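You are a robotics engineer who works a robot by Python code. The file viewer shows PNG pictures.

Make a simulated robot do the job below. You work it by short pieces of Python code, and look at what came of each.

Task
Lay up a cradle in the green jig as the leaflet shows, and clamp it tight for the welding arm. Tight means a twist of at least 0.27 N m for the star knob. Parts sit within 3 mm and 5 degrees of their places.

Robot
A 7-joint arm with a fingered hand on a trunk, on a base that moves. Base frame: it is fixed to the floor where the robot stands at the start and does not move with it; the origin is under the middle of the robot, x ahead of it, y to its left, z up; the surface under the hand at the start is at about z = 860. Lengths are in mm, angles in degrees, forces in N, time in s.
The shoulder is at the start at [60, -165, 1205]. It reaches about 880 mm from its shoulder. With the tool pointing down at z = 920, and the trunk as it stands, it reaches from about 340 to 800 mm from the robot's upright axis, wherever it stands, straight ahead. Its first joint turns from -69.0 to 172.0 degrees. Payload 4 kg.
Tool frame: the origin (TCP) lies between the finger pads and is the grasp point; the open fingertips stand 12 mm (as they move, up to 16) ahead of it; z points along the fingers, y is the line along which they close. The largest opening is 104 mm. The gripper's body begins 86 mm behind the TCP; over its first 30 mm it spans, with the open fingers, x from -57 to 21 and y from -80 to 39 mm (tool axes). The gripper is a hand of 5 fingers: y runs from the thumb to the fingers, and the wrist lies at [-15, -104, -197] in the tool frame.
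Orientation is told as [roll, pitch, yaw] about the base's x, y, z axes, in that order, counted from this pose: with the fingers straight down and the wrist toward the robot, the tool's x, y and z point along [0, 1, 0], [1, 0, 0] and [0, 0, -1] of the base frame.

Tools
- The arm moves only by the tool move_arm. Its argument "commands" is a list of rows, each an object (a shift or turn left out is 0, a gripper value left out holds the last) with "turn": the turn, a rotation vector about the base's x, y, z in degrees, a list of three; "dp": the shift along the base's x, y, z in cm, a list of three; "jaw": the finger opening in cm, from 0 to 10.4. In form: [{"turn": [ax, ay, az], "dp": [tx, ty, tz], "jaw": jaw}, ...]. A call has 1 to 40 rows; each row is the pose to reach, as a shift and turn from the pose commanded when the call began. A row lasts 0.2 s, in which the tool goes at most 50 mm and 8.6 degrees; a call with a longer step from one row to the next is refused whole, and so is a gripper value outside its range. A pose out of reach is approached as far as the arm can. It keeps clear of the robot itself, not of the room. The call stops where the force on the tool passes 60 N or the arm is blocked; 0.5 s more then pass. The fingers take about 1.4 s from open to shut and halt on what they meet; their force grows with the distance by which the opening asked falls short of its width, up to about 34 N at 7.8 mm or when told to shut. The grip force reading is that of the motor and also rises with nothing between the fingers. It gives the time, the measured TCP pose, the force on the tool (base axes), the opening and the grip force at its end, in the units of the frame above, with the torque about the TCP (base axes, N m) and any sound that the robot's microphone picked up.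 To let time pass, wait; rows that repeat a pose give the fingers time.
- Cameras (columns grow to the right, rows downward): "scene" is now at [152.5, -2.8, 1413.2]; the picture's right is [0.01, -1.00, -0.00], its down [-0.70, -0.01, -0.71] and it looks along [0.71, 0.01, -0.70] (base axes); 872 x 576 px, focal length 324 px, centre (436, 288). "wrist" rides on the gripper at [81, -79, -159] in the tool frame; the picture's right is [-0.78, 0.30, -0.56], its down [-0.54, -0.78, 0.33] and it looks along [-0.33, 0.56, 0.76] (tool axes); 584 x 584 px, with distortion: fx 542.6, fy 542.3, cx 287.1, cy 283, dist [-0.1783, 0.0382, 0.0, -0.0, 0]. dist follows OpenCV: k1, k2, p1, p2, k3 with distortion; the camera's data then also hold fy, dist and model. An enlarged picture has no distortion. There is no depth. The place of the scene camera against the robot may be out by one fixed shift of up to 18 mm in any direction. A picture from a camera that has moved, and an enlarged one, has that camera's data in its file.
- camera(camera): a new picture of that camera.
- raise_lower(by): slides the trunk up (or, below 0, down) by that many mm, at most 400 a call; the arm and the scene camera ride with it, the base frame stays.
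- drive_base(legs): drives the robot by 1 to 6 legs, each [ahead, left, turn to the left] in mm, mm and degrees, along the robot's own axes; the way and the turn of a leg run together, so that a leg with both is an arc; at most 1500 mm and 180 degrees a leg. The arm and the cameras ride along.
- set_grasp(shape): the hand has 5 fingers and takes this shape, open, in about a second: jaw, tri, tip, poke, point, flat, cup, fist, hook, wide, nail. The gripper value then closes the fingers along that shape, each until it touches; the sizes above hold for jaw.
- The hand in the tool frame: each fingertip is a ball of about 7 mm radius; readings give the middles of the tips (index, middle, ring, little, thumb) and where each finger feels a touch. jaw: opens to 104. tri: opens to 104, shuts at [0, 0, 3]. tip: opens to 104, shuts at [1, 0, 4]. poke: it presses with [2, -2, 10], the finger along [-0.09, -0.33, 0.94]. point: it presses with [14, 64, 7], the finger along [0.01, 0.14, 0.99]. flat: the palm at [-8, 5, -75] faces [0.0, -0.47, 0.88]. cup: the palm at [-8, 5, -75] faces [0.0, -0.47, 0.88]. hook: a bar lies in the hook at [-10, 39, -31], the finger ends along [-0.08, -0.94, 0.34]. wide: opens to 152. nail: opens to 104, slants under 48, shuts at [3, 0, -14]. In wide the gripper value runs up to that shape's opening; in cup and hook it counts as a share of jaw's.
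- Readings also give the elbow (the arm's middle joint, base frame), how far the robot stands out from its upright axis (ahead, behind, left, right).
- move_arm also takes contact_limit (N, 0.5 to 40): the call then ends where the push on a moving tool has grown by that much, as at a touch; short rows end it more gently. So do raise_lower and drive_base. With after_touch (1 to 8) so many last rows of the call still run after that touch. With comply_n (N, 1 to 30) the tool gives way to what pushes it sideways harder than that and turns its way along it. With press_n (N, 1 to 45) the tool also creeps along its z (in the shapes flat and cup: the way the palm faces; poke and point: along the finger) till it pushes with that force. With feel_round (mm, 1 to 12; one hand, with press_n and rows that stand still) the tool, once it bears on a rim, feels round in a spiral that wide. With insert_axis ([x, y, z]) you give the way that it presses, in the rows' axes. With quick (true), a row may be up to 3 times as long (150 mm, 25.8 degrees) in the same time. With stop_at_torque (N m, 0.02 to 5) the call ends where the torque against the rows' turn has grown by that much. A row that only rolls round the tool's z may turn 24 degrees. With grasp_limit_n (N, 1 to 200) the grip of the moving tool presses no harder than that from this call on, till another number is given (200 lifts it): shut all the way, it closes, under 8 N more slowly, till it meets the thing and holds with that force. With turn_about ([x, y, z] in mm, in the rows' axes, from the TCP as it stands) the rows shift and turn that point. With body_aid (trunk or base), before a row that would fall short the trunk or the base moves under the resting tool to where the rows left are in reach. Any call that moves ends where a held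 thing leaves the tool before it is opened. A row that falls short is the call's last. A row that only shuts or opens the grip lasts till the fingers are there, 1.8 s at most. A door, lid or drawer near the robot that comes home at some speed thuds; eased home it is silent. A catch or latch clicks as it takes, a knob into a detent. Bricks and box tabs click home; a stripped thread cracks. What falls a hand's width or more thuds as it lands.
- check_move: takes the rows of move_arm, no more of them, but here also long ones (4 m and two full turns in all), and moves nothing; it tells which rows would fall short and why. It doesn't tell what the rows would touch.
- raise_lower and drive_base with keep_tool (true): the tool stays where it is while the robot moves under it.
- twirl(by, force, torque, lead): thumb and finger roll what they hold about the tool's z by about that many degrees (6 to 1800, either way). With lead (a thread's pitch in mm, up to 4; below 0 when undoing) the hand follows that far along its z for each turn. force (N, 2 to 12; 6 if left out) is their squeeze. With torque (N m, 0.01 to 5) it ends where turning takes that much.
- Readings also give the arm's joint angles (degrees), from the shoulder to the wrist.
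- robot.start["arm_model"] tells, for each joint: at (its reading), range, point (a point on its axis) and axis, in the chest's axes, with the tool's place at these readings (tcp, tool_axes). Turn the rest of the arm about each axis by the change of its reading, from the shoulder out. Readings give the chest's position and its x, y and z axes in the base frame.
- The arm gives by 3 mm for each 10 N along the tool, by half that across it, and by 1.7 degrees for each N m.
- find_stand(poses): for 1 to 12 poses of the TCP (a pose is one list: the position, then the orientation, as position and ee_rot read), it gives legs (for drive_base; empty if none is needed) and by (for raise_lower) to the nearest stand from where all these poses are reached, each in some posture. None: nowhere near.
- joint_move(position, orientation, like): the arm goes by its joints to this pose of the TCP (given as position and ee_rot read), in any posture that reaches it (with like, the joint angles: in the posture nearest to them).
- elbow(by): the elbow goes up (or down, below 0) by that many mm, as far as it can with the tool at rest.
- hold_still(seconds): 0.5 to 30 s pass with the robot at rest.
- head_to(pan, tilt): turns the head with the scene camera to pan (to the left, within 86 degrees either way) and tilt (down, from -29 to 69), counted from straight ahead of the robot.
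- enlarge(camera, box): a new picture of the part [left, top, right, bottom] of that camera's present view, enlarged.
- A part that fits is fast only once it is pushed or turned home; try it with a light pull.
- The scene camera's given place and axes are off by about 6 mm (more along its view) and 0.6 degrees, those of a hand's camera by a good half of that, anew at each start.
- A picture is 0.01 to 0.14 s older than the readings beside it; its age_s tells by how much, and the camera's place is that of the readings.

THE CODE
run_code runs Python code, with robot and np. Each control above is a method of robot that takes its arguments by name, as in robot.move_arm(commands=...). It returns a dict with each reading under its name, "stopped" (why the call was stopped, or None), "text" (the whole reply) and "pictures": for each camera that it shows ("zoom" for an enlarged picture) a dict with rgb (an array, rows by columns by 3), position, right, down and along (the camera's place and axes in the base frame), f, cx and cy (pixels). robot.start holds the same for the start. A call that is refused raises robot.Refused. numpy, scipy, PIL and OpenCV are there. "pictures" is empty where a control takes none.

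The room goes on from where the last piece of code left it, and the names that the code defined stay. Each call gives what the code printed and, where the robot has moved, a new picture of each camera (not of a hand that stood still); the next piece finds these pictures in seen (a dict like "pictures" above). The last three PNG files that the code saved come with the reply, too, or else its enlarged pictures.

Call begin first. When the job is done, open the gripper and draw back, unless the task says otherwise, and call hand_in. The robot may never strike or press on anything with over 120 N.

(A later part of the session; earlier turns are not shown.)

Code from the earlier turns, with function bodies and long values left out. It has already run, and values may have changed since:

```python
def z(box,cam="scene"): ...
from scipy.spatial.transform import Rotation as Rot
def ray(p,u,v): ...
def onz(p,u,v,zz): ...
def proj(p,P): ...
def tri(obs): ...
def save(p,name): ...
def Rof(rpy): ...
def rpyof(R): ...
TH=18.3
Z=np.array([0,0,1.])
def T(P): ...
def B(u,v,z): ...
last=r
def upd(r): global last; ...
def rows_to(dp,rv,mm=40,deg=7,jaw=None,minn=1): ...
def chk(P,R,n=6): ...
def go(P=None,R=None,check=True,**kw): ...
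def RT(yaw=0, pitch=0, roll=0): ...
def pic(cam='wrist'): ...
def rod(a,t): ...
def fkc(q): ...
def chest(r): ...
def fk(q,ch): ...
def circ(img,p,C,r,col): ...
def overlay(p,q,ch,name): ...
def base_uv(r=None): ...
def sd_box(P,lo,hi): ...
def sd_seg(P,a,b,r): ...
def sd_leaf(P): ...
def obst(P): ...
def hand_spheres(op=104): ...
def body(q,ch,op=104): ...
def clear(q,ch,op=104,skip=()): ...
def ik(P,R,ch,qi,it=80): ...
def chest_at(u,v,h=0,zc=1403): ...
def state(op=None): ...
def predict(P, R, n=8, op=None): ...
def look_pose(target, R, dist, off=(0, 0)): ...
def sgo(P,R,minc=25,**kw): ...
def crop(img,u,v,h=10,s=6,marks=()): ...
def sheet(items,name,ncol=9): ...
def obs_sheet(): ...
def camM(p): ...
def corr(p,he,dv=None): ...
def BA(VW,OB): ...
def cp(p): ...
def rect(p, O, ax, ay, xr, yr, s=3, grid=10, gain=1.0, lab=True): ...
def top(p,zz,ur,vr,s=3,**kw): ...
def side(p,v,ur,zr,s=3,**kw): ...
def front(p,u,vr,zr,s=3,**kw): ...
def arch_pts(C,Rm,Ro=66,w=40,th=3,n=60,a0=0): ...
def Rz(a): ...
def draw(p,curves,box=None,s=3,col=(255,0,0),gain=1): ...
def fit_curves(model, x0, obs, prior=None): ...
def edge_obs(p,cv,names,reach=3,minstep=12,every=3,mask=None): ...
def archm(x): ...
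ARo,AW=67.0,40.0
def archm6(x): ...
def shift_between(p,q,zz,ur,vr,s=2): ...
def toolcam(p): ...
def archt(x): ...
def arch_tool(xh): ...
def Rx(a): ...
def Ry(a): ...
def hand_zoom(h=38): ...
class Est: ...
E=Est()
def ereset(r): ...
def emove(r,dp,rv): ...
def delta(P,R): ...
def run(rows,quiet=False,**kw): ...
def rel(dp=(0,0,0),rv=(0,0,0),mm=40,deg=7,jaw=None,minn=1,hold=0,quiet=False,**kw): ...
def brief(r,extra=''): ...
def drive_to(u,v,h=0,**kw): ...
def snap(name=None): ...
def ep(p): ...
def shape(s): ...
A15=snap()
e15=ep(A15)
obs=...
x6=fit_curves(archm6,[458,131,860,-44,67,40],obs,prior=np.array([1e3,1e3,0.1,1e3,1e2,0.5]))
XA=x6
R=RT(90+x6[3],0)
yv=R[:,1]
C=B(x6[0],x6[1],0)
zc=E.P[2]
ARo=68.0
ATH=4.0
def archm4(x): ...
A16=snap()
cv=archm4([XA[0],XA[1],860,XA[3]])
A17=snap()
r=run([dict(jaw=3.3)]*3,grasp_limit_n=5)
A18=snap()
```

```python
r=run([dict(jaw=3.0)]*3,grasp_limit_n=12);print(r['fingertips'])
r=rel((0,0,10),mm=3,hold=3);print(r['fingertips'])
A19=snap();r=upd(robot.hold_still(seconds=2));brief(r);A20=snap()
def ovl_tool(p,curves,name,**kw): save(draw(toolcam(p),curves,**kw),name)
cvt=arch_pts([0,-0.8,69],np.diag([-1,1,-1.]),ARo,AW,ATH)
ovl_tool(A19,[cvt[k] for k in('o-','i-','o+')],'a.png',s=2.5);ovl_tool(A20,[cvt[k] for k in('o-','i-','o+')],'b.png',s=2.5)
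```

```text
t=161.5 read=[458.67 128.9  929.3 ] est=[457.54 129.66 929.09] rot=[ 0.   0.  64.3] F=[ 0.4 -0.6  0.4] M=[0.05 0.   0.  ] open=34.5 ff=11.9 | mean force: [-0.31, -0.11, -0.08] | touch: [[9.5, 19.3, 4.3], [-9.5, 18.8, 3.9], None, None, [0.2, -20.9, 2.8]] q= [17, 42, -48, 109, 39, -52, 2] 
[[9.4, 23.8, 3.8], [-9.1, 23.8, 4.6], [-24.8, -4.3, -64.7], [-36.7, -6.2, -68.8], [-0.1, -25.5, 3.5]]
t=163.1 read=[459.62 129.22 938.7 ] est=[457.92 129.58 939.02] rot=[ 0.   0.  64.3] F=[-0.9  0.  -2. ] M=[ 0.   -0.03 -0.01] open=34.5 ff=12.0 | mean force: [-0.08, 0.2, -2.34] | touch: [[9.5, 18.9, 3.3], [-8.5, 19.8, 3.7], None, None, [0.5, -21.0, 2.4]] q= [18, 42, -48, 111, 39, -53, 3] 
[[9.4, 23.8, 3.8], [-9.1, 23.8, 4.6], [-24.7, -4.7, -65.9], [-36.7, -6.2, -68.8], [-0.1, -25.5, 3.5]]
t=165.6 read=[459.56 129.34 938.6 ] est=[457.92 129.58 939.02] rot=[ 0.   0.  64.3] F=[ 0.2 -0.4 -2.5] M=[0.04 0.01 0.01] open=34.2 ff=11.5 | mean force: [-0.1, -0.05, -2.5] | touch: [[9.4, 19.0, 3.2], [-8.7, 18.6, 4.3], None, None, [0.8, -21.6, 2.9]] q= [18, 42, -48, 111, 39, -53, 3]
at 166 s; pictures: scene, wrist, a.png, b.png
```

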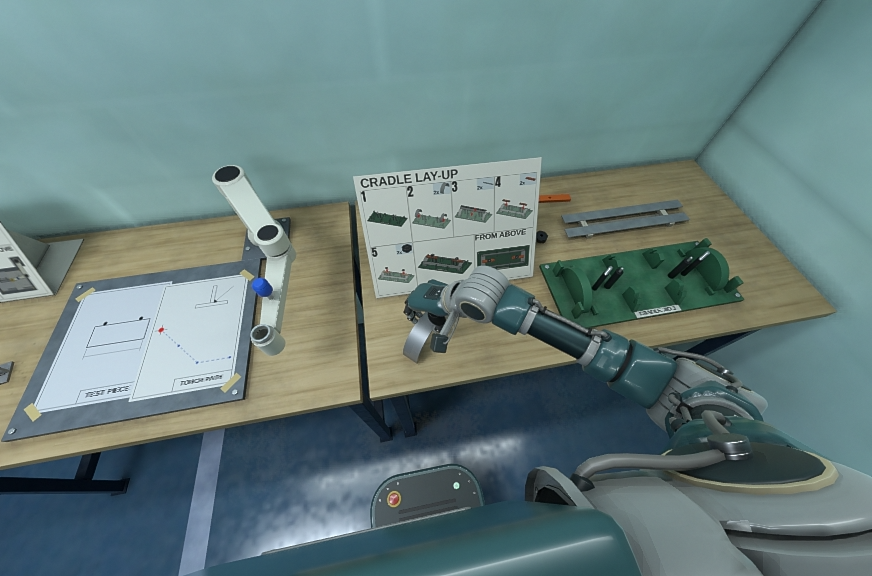

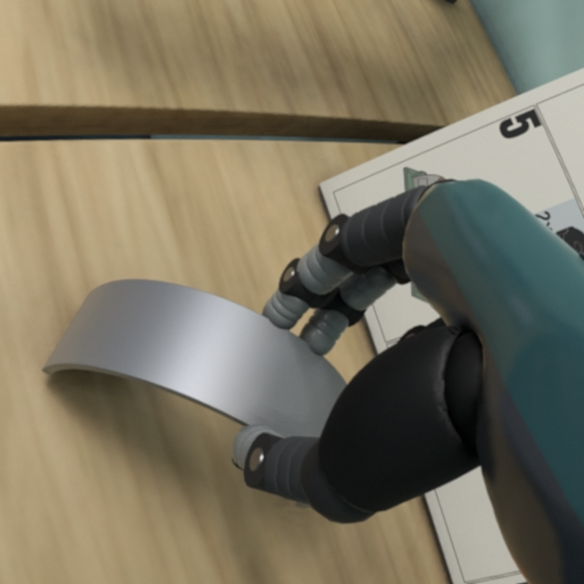

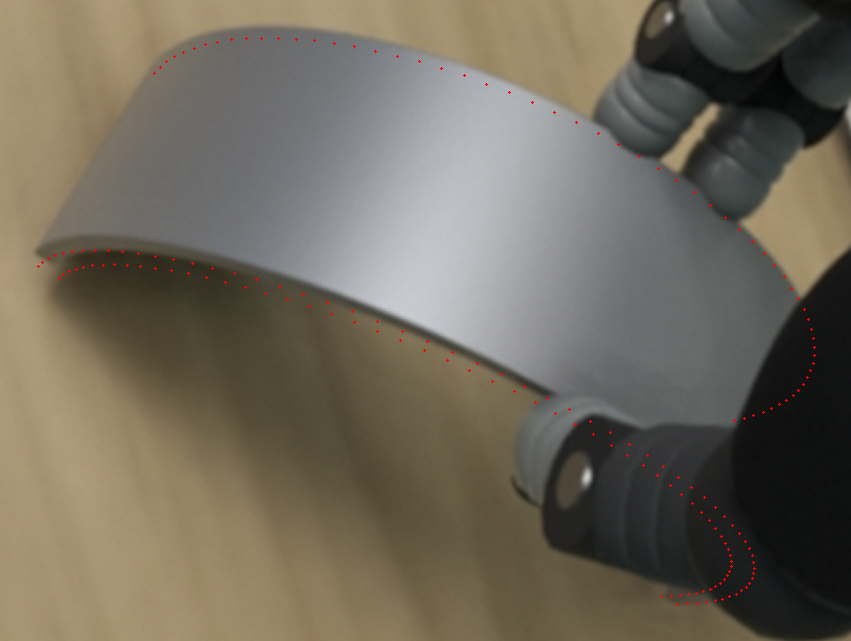

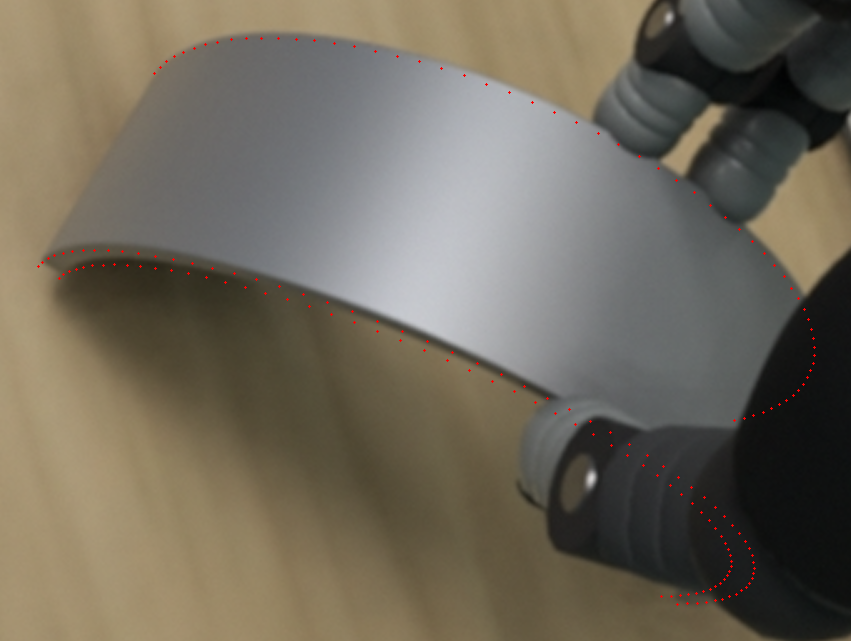

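```python
rel((0,0,130),mm=12)
sgo(B(480,0,1070),RT(90),mm=12,deg=3)
print(last['touch'] if 'touch' in last else None)
drive_to(60,-250)
robot.head_to(pan=-25,tilt=58)
state();A21=snap()
```

```text
t=168.7 read=[ 457.63  129.56 1068.5 ] est=[ 457.85  129.57 1068.88] rot=[ 0.   0.  64.4] F=[ 0.8 -0.1 -3. ] M=[-0.01 -0.01  0.  ] open=34.6 ff=12.2 | touch: [[8.8, 18.7, 4.4], [-9.0, 18.7, 3.2], None, None, [-0.5, -20.8, 3.0]] q= [28, 46, -42, 125, 48, -70, 10] 
t=172.3 read=[ 480.19    0.66 1069.8 ] est=[ 480.09    0.3  1069.91] rot=[  0.   -0.2 108.3] F=[-0.6 -0.2 -2.2] M=[ 0.02 -0.02 -0.02] open=34.4 ff=12.0 | touch: [[9.0, 18.7, 3.5], [-9.1, 18.5, 3.7], None, None, [0.1, -20.8, 3.5]] q= [35, 56, -38, 100, 96, -78, -62] 
[[9.0, 18.7, 3.5], [-9.1, 18.5, 3.7], None, None, [0.1, -20.8, 3.5]]
t=176.0 read=[ 520.61 -446.24 1071.1 ] est=[ 520.61 -446.24 1071.1 ] rot=[  0.   -0.1 108.4] F=[ 0.6 -0.1 -2.6] M=[-0.02 -0.01 -0.04] open=34.4 ff=11.8 | touch: [[8.2, 18.6, 4.0], [-9.0, 18.6, 3.3], None, None, [-0.7, -21.2, 3.0]] q= [35, 56, -38, 101, 96, -78, -62] 
base [  60.89 -249.65   -0.1 ] [526.0, 240.0, 240.0, 522.0]
clear [(157.0, 'side', 'upper'), (233.0, 'table', 'f'), (252.0, 'leaf', 'f'), (324.0, 'stand', 'tip')] elbow [ 244.99 -689.5  1240.5 ]
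at 178 s; pictures: scene, wrist
```

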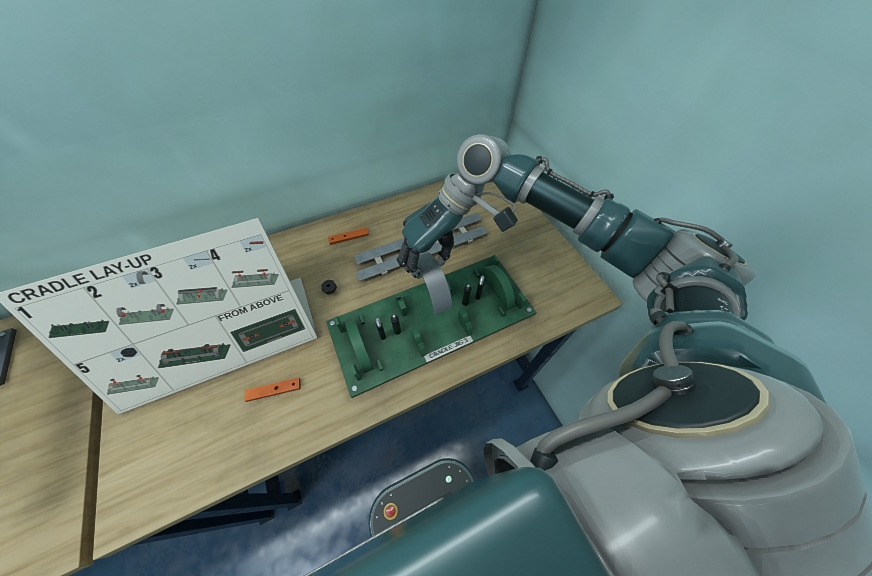

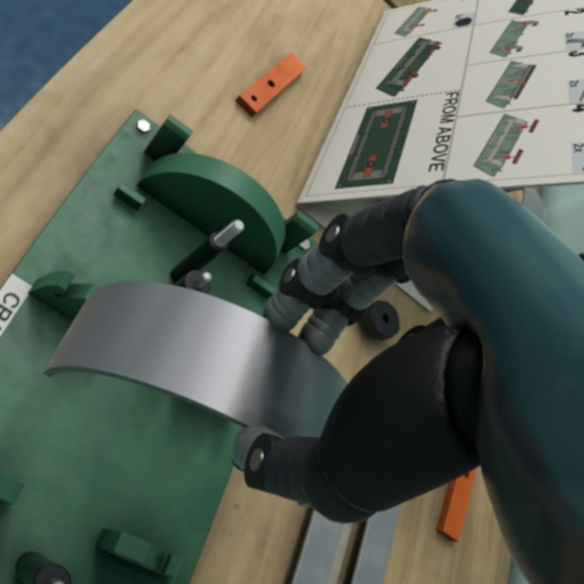

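```python
JU,JV,JZ=509.2,-450.0,875.0
def line(a,b,step=3):
    a=np.array(a,float);b=np.array(b,float);n=max(2,int(np.linalg.norm(b-a)/step)+1);return a+np.linspace(0,1,n)[:,None]*(b-a)
def Tl(a,b,step=3): return line(B(*a),B(*b),step)
def ring(C,r,n=20,Rm=None):
    t=np.linspace(0,2*np.pi,n);P=np.c_[r*np.cos(t),r*np.sin(t),0*t]
    return np.array(C)+(P@Rm.T if Rm is not None else P)
def jig_curves():
    c=[]
    for s in (1,-1):
        c.append(ring(B(JU,JV+s*127.8,969.3),4,10));c.append(ring(B(JU,JV+s*91.8,942.5),9,16));c.append(ring(B(JU,JV+s*91.8,956.3),0.3,3))
        for k in (1,-1):
            c.append(ring(B(JU+k*85.9,JV+s*225.6,879),5,7))
            c.append(Tl((JU+k*52,JV+s*164.5,JZ),(JU+k*74,JV+s*164.5,JZ)));c.append(Tl((JU+k*52,JV+s*205.5,JZ),(JU+k*74,JV+s*205.5,JZ)))
        for dv in (173,197):
            t=np.linspace(0,np.pi,40);c.append(np.array([B(JU+63.5*np.cos(a),JV+s*dv,JZ+63.5*np.sin(a)) for a in t]))
        c.append(Tl((JU+s*99,JV-239,JZ),(JU+s*99,JV+239,JZ),6));c.append(Tl((JU-99,JV+s*239,JZ),(JU+99,JV+s*239,JZ),6))
    return c
def show_jig(p,name,extra=(),box=(0,0,584,584),s=1.8,gain=1.3):
    cs=[c[(c-p['position'])@p['along']>60] for c in jig_curves()+list(extra)]
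    cs=[c[np.linalg.norm((c-p['position'])/((c-p['position'])@p['along'])[:,None]-p['along'],axis=1)<1.2] for c in cs if len(c)]
    save(draw(p,[c for c in cs if len(c)],box=np.array(box),s=s,gain=gain),name)
show_jig(ep(A21),'a.png')
sgo(B(JU,-635,1070),RT(90),mm=15)
sgo(B(JU,-635,1015),RT(90),mm=12)
A22=snap();show_jig(ep(A22),'b.png');state()
```

```text
t=180.8 read=[ 510.21 -634.07 1069.  ] est=[ 509.77 -634.47 1069.43] rot=[  0.   -0.2 108.4] F=[-0.1  1.  -2.5] M=[ 0.    0.01 -0.02] open=34.4 ff=11.9 | touch: [[9.6, 19.5, 4.3], [-8.6, 19.5, 3.3], None, None, [-0.6, -20.3, 2.7]] q= [29, 68, -30, 80, 108, -87, -90] 
t=182.3 read=[ 507.85 -638.03 1013.6 ] est=[ 508.69 -636.14 1014.47] rot=[  0.1  -0.1 108.4] F=[ 0.3 -0.3 -3.4] M=[0.02 0.01 0.02] open=34.4 ff=12.5 | touch: [[8.8, 19.2, 3.9], [-9.4, 19.0, 2.6], None, None, [-0.9, -20.9, 2.6]] q= [28, 64, -33, 76, 106, -83, -95] 
clear [(113.0, 'side', 'wrist'), (178.0, 'table', 'f'), (404.0, 'wall', 'palm'), (420.0, 'leaf', 'f')] elbow [ 206.63 -715.36 1267.8 ]
at 183 s; pictures: scene, wrist, a.png, b.png
```

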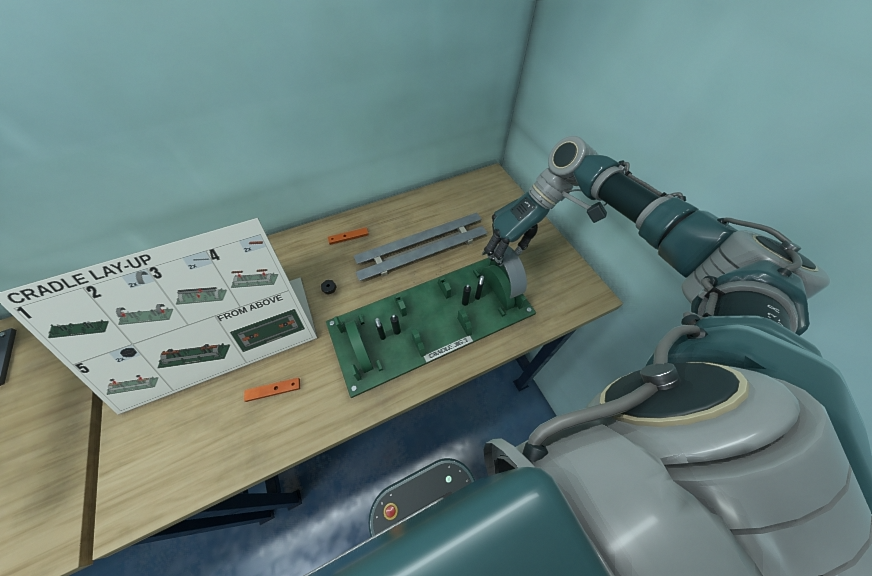

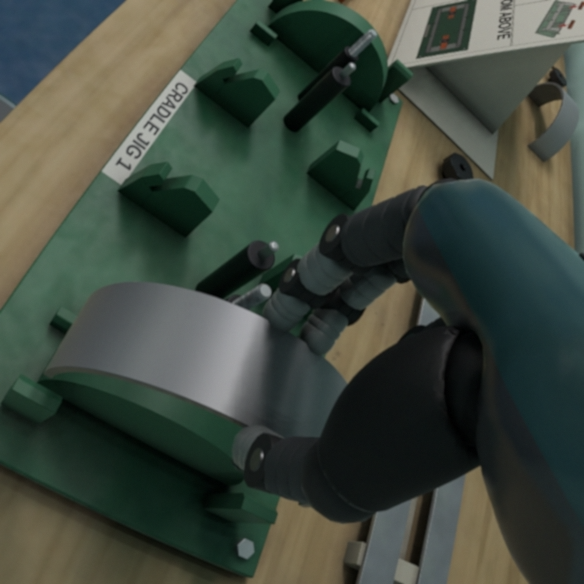

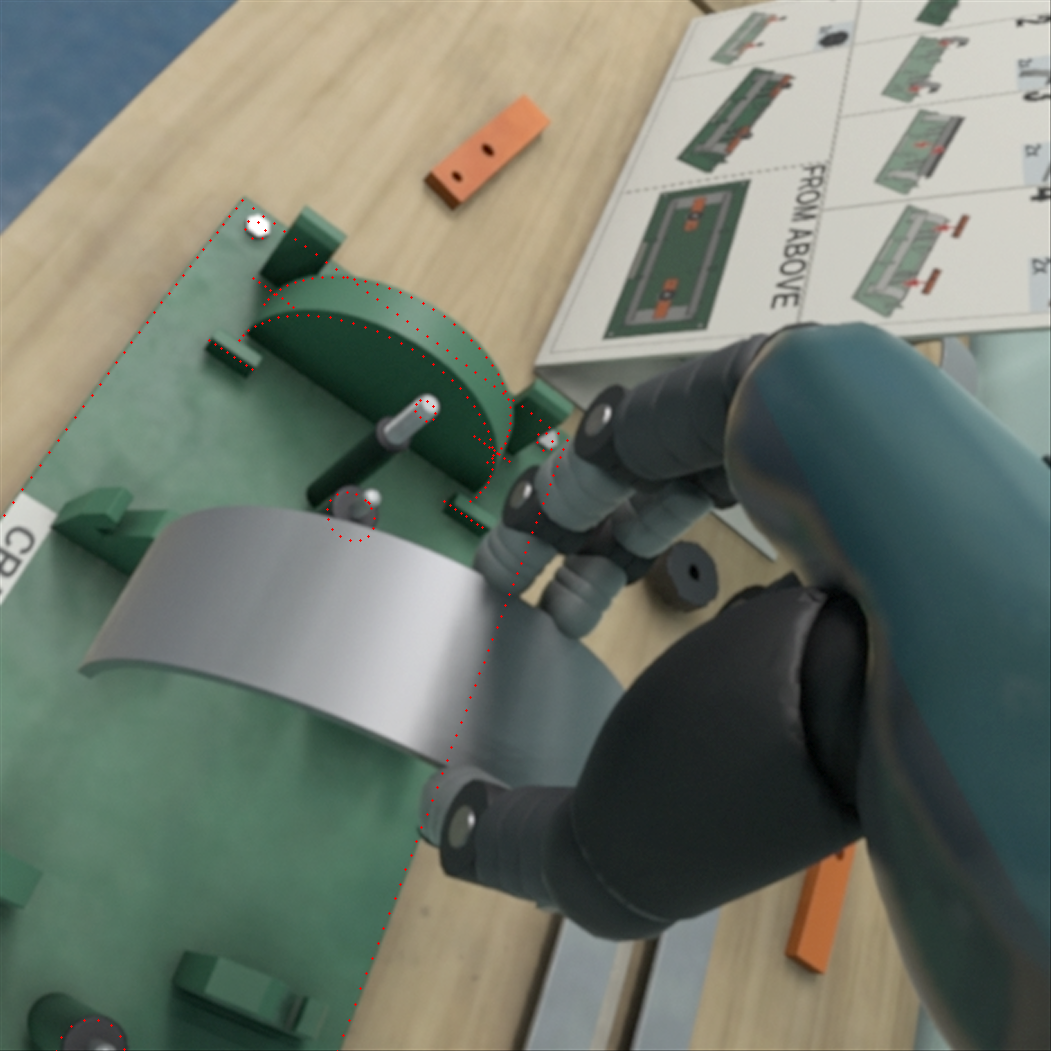

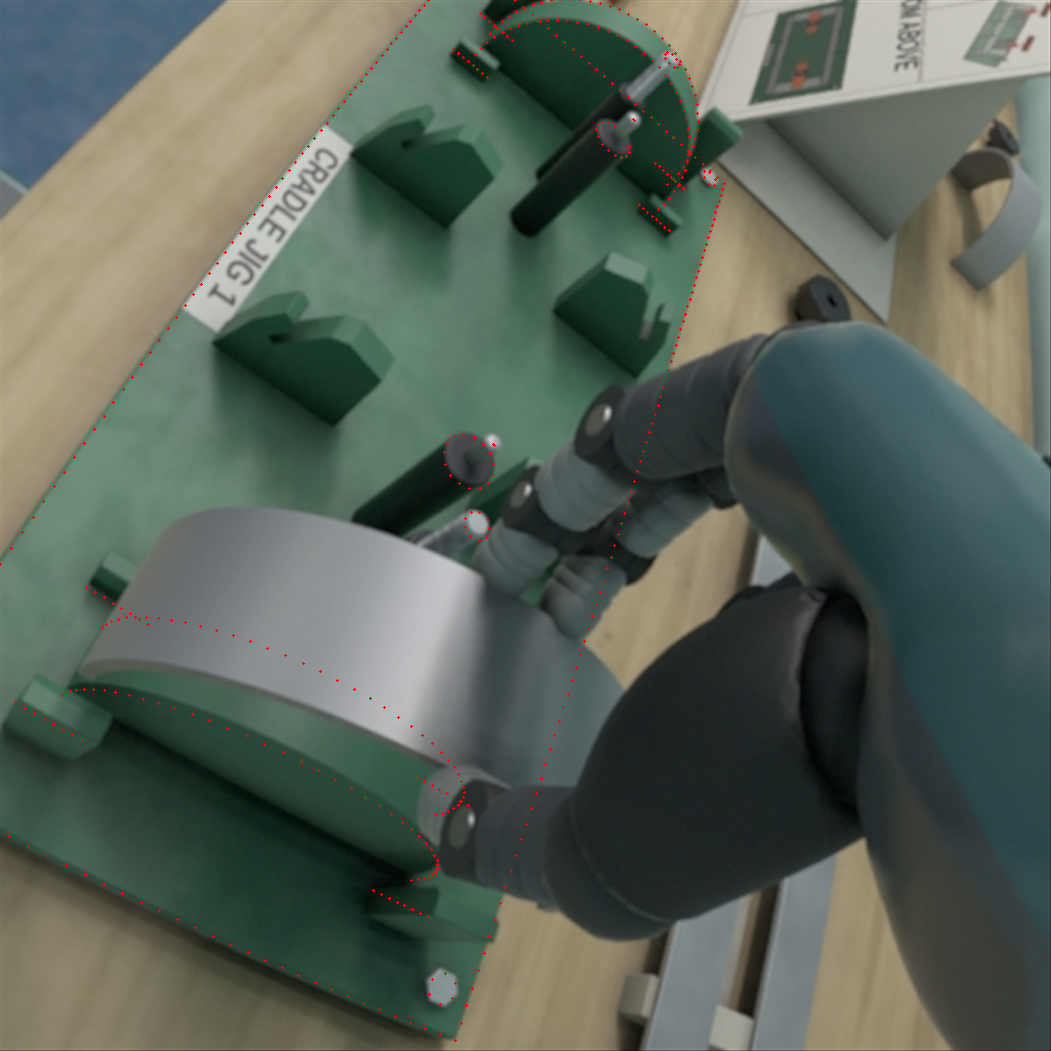

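```python
def archt(x):
    Rm=Rot.from_rotvec(x[3:6],degrees=True).as_matrix()@np.diag([-1,1,-1.])
    c=arch_pts(x[:3]-Rm@np.array([0,0,66.]),Rm,ARo,AW,ATH)
    for k in list(c): c[k+'0']=c[k][:1];c[k+'1']=c[k][-1:]
    return c
def arch_tool(xh):
    Rm=Rot.from_rotvec(xh[3:6],degrees=True).as_matrix()@np.diag([-1,1,-1.]);return xh[:3]-Rm@np.array([0,0,66.]),Rm
def fit_held_arch(p,x0,foot=None,name='a.png'):
    t=toolcam(p);x=np.array(x0,float)
    for reach in (6,3,2):
        cv=archt(x)
        e=edge_obs(t,cv,['o+'],reach,every=1,mask=lambda u,v:(105<u<258 and v<330) or (325<u<342))+edge_obs(t,cv,['i-'],reach,every=1,mask=lambda u,v:75<u<230)
        if foot: e+=[(t,'o-1',*foot)]*3
        x=fit_curves(archt,x,e,prior=np.array([3,1,1,3,3,3.]))
    cv=archt(x);save(draw(t,[cv[k] for k in('o-','i-','o+')],box=np.array([20,250,370,470]),s=3,gain=1.3),name);return x
xh=fit_held_arch(A22,[0,-0.3,2.5,0,0,0],foot=(43.5,373))
Ct,Rt=arch_tool(xh);print(Ct)
save(crop(A22['rgb'],50,370,20,10,[(43.5,373,(255,0,0))]),'b.png')
```

```text
fit [ 2.76  0.44  3.46  1.19 -4.39  1.87] rms 0.91
fit [ 4.28  0.77  4.22  0.89 -5.84  1.76] rms 0.91
fit [ 3.52  1.18  4.83  0.91 -5.09  1.32] rms 0.78
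[-2.31  0.06 70.56]
at 183 s; pictures: a.png, b.png
```

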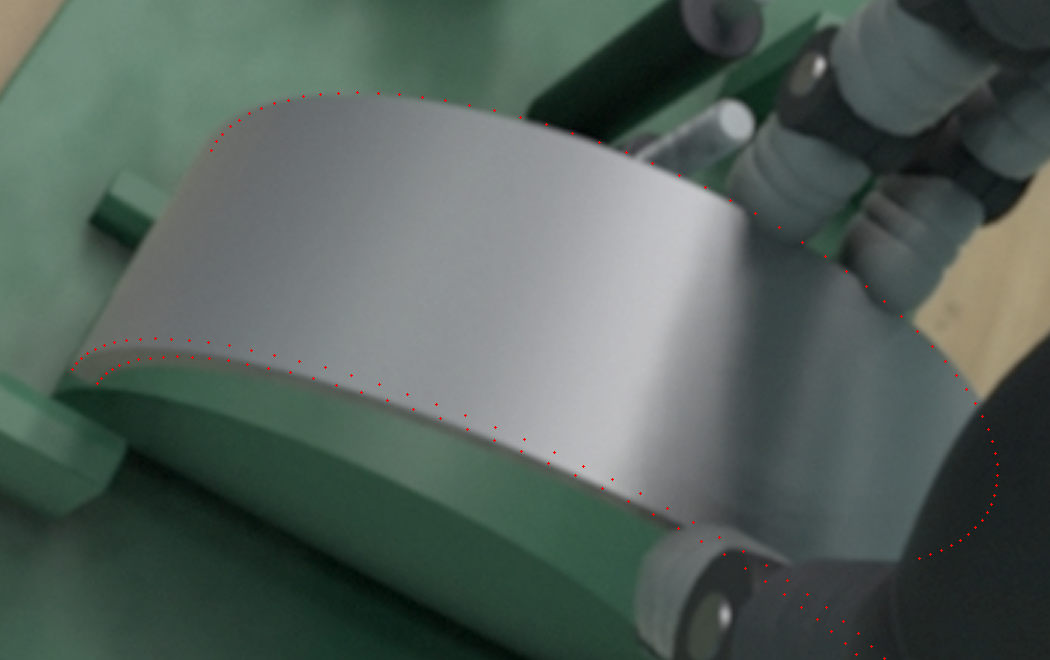

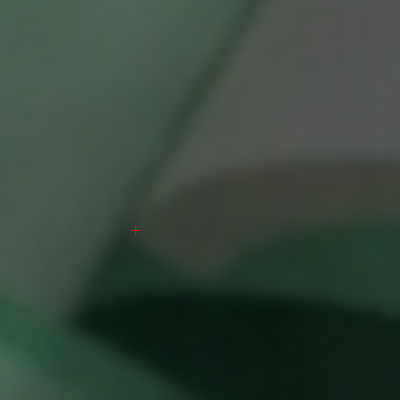

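```python
def fit_held_arch(p,x0,foot=None,name=None,prior=(3,1,1.0,3,3,3)):
    t=toolcam(p);x=np.array(x0,float);x00=np.array(x0,float)
    for reach in (5,2.5,2):
        cv=archt(x)
        e=edge_obs(t,cv,['o+'],reach,every=1,minstep=8,mask=lambda u,v:(105<u<258 and v<330) or (328<u<342))+edge_obs(t,cv,['o-'],min(reach,2.5),every=1,mask=lambda u,v:150<u<232)
        if foot: e+=[(t,'o-1',*foot)]*4
        x=fit_curves(archt,x00,e,prior=np.array(prior,float)*2)
    cv=archt(x)
    if name: save(draw(t,[cv[k] for k in('o-','i-','o+')],box=np.array([20,250,370,470]),s=3,gain=1.3),name)
    print('centre',arch_tool(x)[0]);return x
x18=fit_held_arch(A18,[1,0,2.5,0,0,0],foot=(39.3,368),name='b.png')
xh=fit_held_arch(A22,[1,0,3,0,-2,0],foot=(43.6,372.7),name='a.png')
```

```text
fit [ 3.88  0.37  2.86 -0.74 -2.56  0.11] rms 0.27
fit [ 3.63  0.41  2.84 -0.73 -2.31  0.02] rms 0.3
fit [ 3.33  0.52  3.02 -0.73 -2.01 -0.11] rms 0.28
centre [ 1.01  1.36 68.97]
fit [-0.68 -0.66  1.94 -0.11 -0.73  0.18] rms 0.25
fit [ 0.04 -0.49  2.31 -0.33 -1.36  0.08] rms 0.23
fit [ 0.34 -0.38  2.52 -0.42 -1.62  0.03] rms 0.2
centre [-1.52  0.1  68.49]
at 183 s; pictures: b.png, a.png
```

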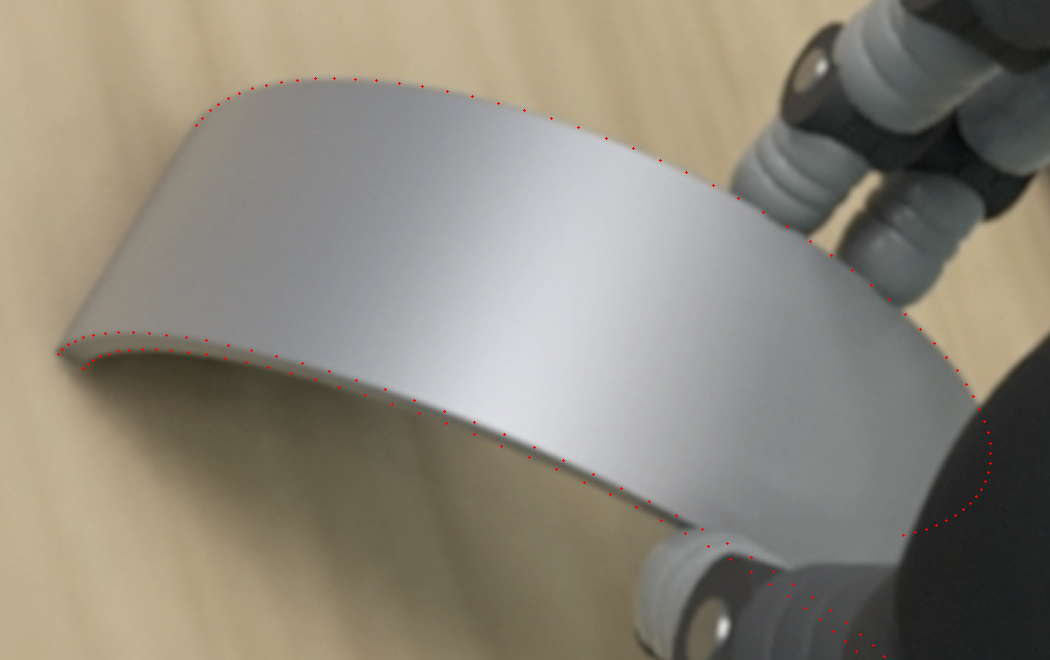

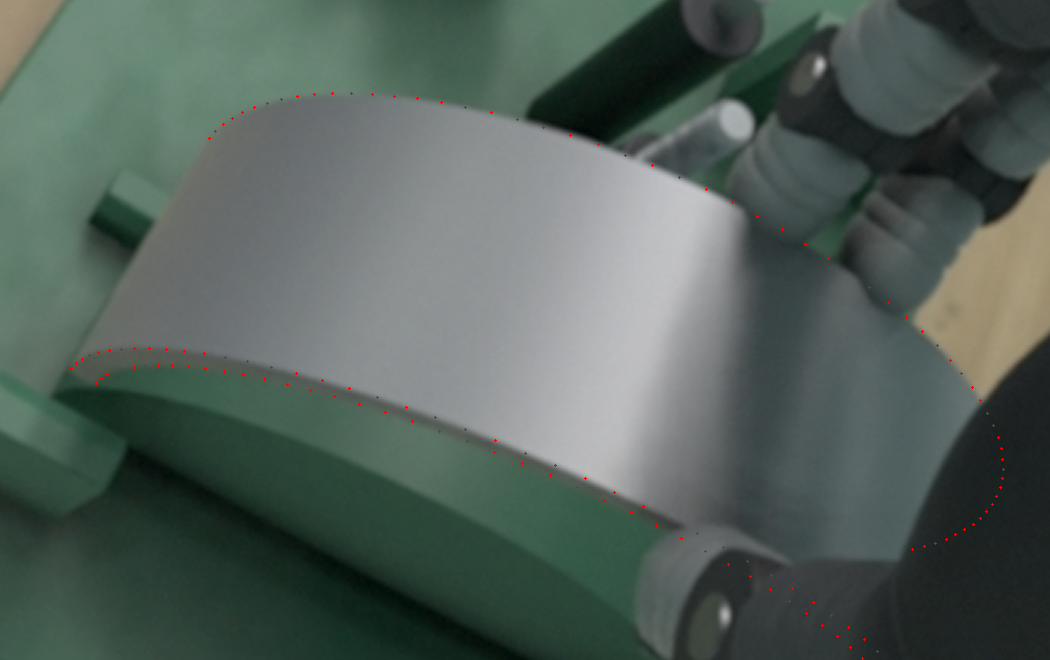

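```python
go(B(509.0,-634.3,995),RT(90),mm=5,contact_limit=3)
r=go(B(509.0,-634.3,958),RT(90),mm=2,contact_limit=2.5)
A23=snap();show_jig(ep(A23),'a.png')
```

```text
t=184.2 read=[ 508.38 -635.47  994.5 ] est=[ 508.83 -634.63  994.86] rot=[  0.1  -0.1 108.4] F=[ 0.1  0.2 -1.1] M=[-0.03 -0.01  0.  ] open=34.4 ff=12.1 | touch: [[9.2, 19.3, 3.7], [-8.9, 19.6, 3.0], None, None, [1.1, -21.5, 2.5]] q= [27, 63, -34, 74, 105, -82, -97] 
t=189.0 read=[ 507.15 -635.06  958.9 ] est=[ 508.57 -634.48  958.21] rot=[  0.   -0.1 108.4] F=[-1.  -0.8 -2.8] M=[-0.01 -0.02  0.  ] open=34.4 ff=11.9 | touch: [[9.2, 18.3, 4.8], [-9.1, 18.0, 2.3], None, None, [0.2, -21.0, 3.1]] q= [26, 60, -34, 69, 103, -81, -100]
at 190 s; pictures: scene, wrist, a.png
```

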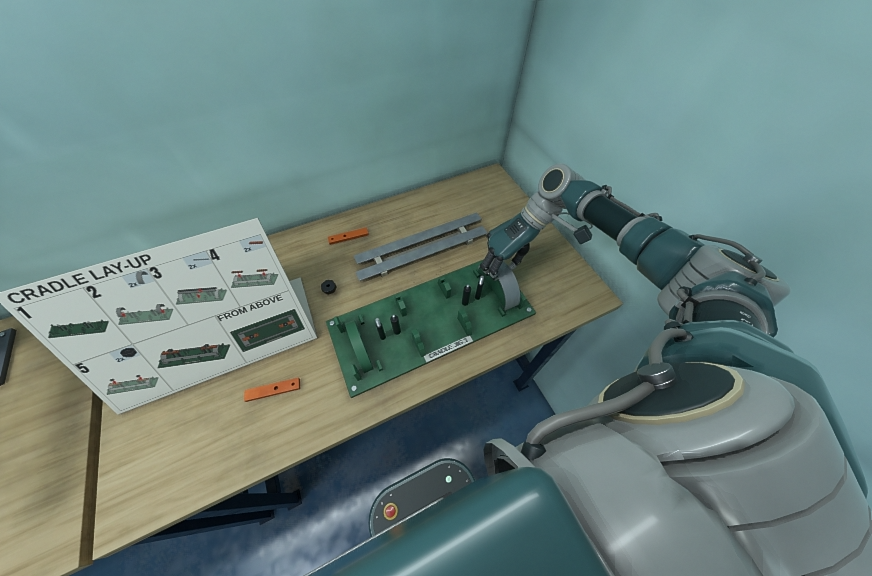

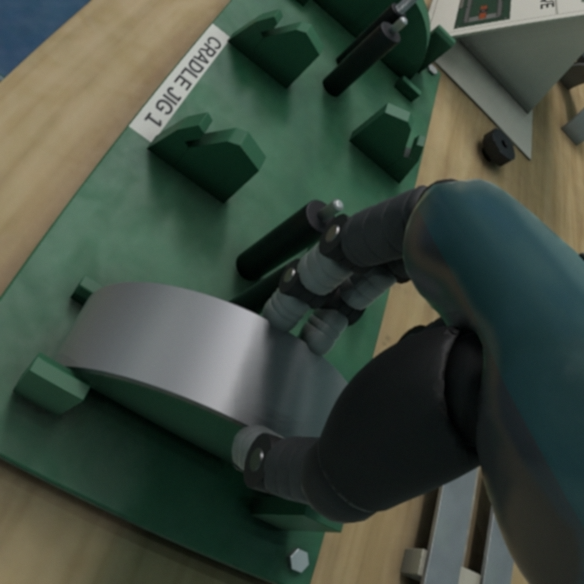

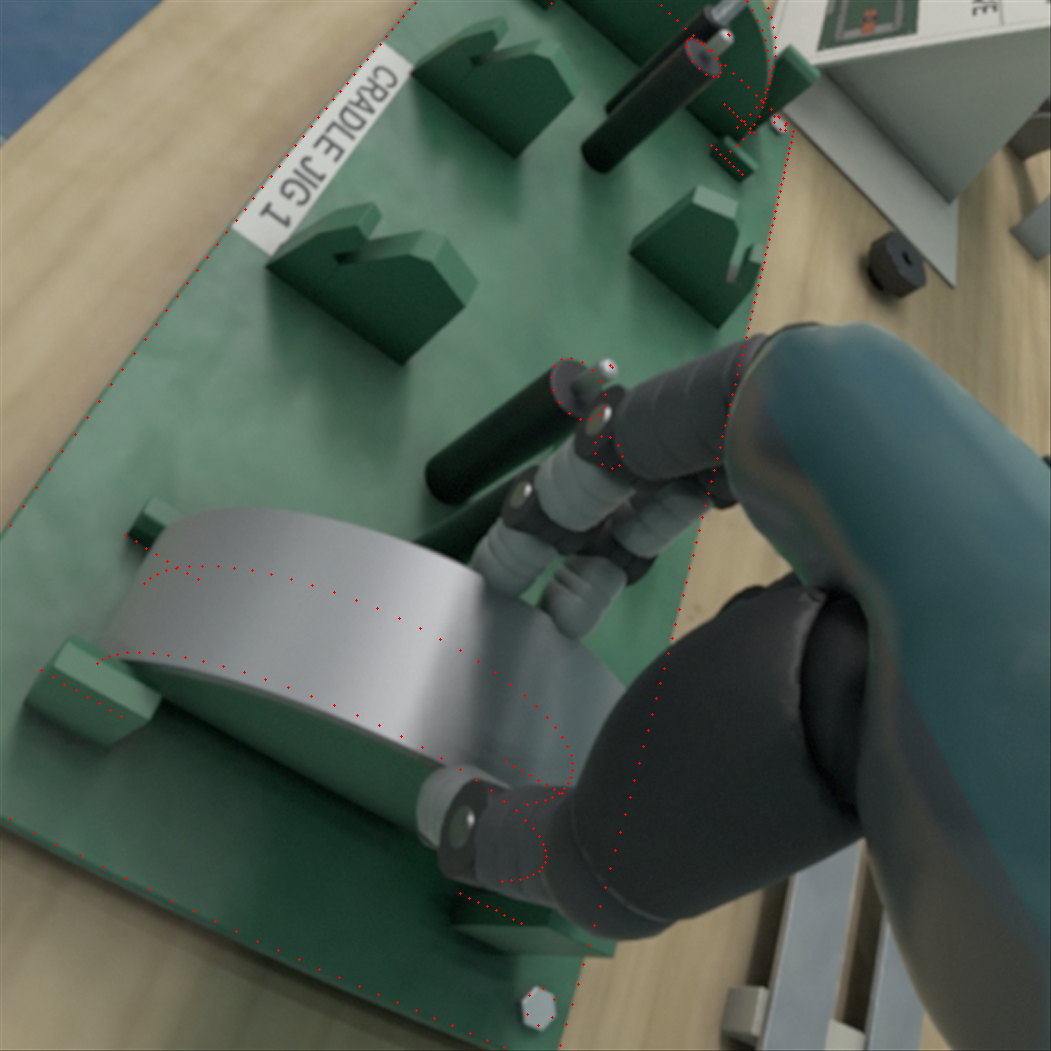

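```python
xh=fit_held_arch(A23,[0,0,3,0,-2,0],name='a.png')
go(B(509.0,-635.2,956),RT(90),mm=2)
r=rel((0,0,-16),mm=1,contact_limit=3.5)
A24=snap();brief(last)
```

```text
fit [ 0.11 -0.01  3.11 -0.79 -1.74 -0.35] rms 0.26
fit [ 0.12  0.01  3.1  -0.83 -1.77 -0.38] rms 0.2
fit [ 0.03 -0.14  2.96 -0.94 -1.99 -0.11] rms 0.18
centre [-2.26  0.95 68.91]
t=190.4 read=[ 508.66 -635.24  957.3 ] est=[ 508.94 -635.21  956.25] rot=[  0.   -0.2 108.4] F=[-1.   0.5 -2.2] M=[ 0.01 -0.04  0.02] open=34.4 ff=12.2 | touch: [[9.0, 19.3, 3.8], [-9.3, 19.0, 3.3], None, None, [-0.8, -20.7, 2.9]] q= [26, 59, -34, 69, 103, -81, -101] 
t=194.2 read=[ 508.79 -634.55  942.4 ] est=[ 508.94 -635.21  942.4 ] rot=[  0.1  -0.2 108.4] F=[ 0.7  2.6 -1.2] M=[ 0.02 -0.02 -0.02] open=34.4 ff=12.0 STOP: stopped in row 16: the force on the tool changed by as much as was asked; the commanded po | touch: [[9.3, 18.5, 3.8], [-9.1, 18.9, 2.9], None, None, [0.1, -21.2, 3.4]] q= [26, 58, -35, 67, 102, -80, -102] 
t=194.7 read=[ 508.57 -634.58  942.6 ] est=[ 508.94 -635.21  942.4 ] rot=[  0.1  -0.2 108.4] F=[ 0.5  0.7 -0.3] M=[ 0.   -0.01 -0.05] open=34.4 ff=12.0 | mean force: [1.29, 2.03, -1.26] | touch: [[8.8, 19.1, 4.3], [-9.4, 19.1, 2.9], None, None, [-0.3, -21.4, 2.6]] q= [26, 58, -35, 67, 102, -80, -102]
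at 195 s; pictures: scene, wrist, a.png
```

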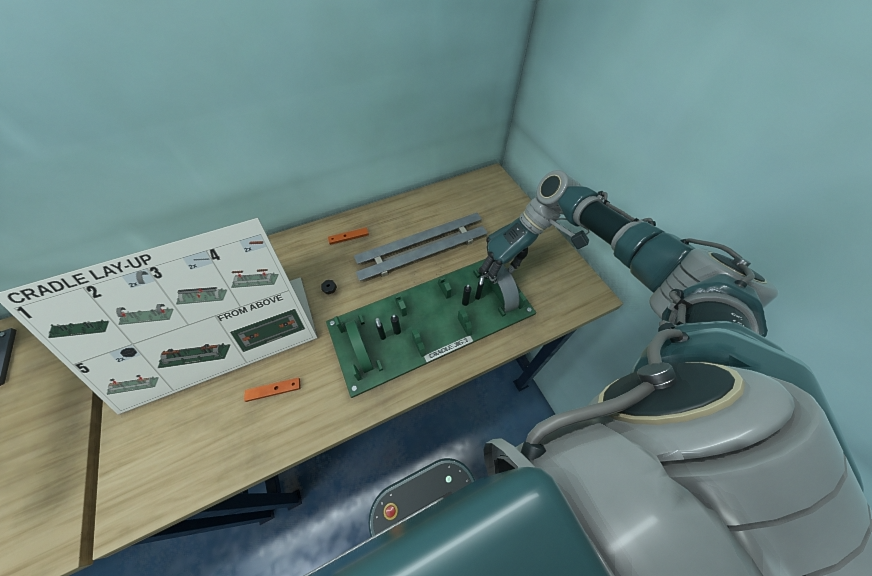

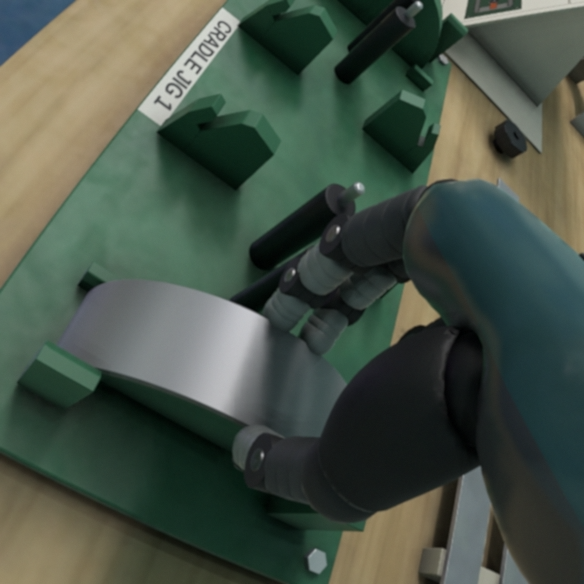

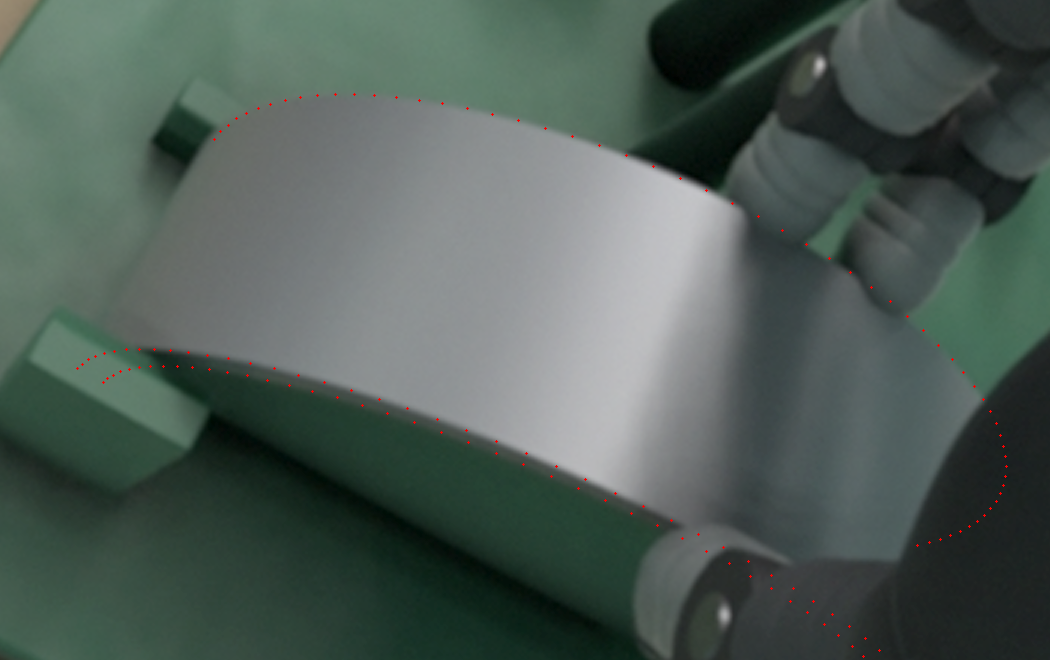

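```python
r=rel(B(0.5,0.5,-3),mm=0.5,contact_limit=3.5)
r=upd(robot.hold_still(seconds=0.6));brief(r)
```

```text
t=196.6 read=[ 508.22 -634.68  943.2 ] est=[ 508.81 -635.34  943.19] rot=[  0.1  -0.1 108.3] F=[ 2.4  0.9 -1.4] M=[-0.02  0.01 -0.04] open=34.4 ff=12.2 STOP: stopped in row 7: the force on the tool changed by as much as was asked; the commanded pos | touch: [[8.7, 19.4, 4.3], [-9.6, 19.6, 3.1], None, None, [0.8, -20.2, 3.3]] q= [26, 58, -35, 66, 102, -80, -102] 
t=197.2 read=[ 508.22 -634.68  943.2 ] est=[ 508.81 -635.34  943.19] rot=[  0.   -0.1 108.3] F=[ 2.2  1.4 -0.2] M=[ 0.    0.02 -0.02] open=34.4 ff=12.1 | mean force: [2.06, 1.74, -0.85] | touch: [[9.6, 19.5, 3.3], [-9.4, 18.8, 2.8], None, None, [-0.7, -21.9, 2.6]] q= [26, 58, -35, 66, 102, -80, -102]
at 197 s; pictures: scene, wrist
```

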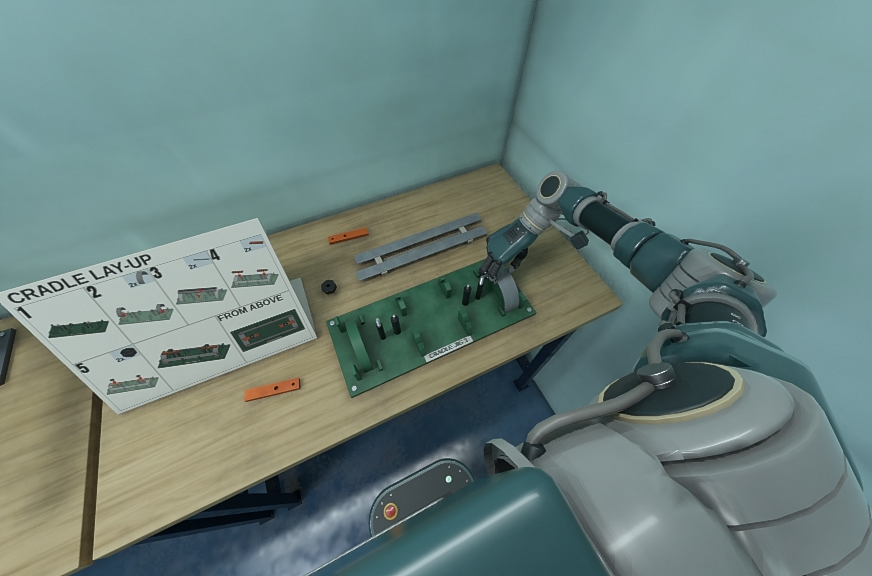

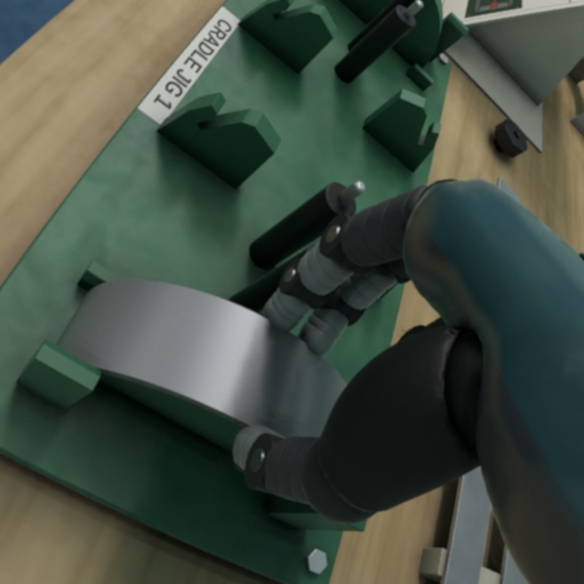

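```python
r=run([dict(jaw=j/10) for j in (38,42,46,47,47)])
r=rel((0,0,45),mm=6,contact_limit=4)
rel((0,0,40))
R=RT(60,10);P=look_pose(B(509,-635,905),R,330,(-0.2,-0.05));print(T(P))
sgo(P,R);A25=snap()
def seated(v):
    c=arch_pts(B(JU,v,JZ),Rz(TH),ARo,AW,ATH);return [c[k] for k in('o-','o+')]
show_jig(ep(A25),'a.png',extra=seated(-635))
```

```text
t=199.0 read=[ 508.72 -633.79  941.4 ] est=[ 508.81 -635.34  943.19] rot=[ -0.1  -0.2 108.4] F=[-0.9  0.6 -0.7] M=[ 0.01 -0.02  0.01] open=45.7 ff=0.0 | mean force: [0.62, 0.6, 0.24] q= [26, 58, -35, 66, 102, -80, -102] 
t=201.3 read=[ 508.73 -634.74  986.8 ] est=[ 508.78 -635.12  987.69] rot=[ -0.1  -0.2 108.4] F=[-0.2 -1.1  0.1] M=[0.01 0.04 0.  ] open=45.8 ff=0.0 q= [26, 62, -33, 73, 104, -82, -97] 
t=202.0 read=[ 509.04 -636.   1026.9 ] est=[ 508.85 -635.37 1027.47] rot=[ -0.1  -0.2 108.4] F=[ 0.2 -0.9  0.4] M=[ 0.03  0.01 -0.05] open=45.8 ff=0.1 q= [27, 65, -31, 77, 106, -85, -94] 
[ 501.4  -715.21 1037.03]
t=203.6 read=[ 500.19 -714.38 1036.7 ] est=[ 500.97 -714.92 1036.91] rot=[-0.2 10.1 77.8] F=[0.5 0.  0.2] M=[0.01 0.03 0.01] open=45.8 ff=0.0 q= [18, 76, -28, 81, 103, -68, -70]
at 204 s; pictures: scene, wrist, a.png
```

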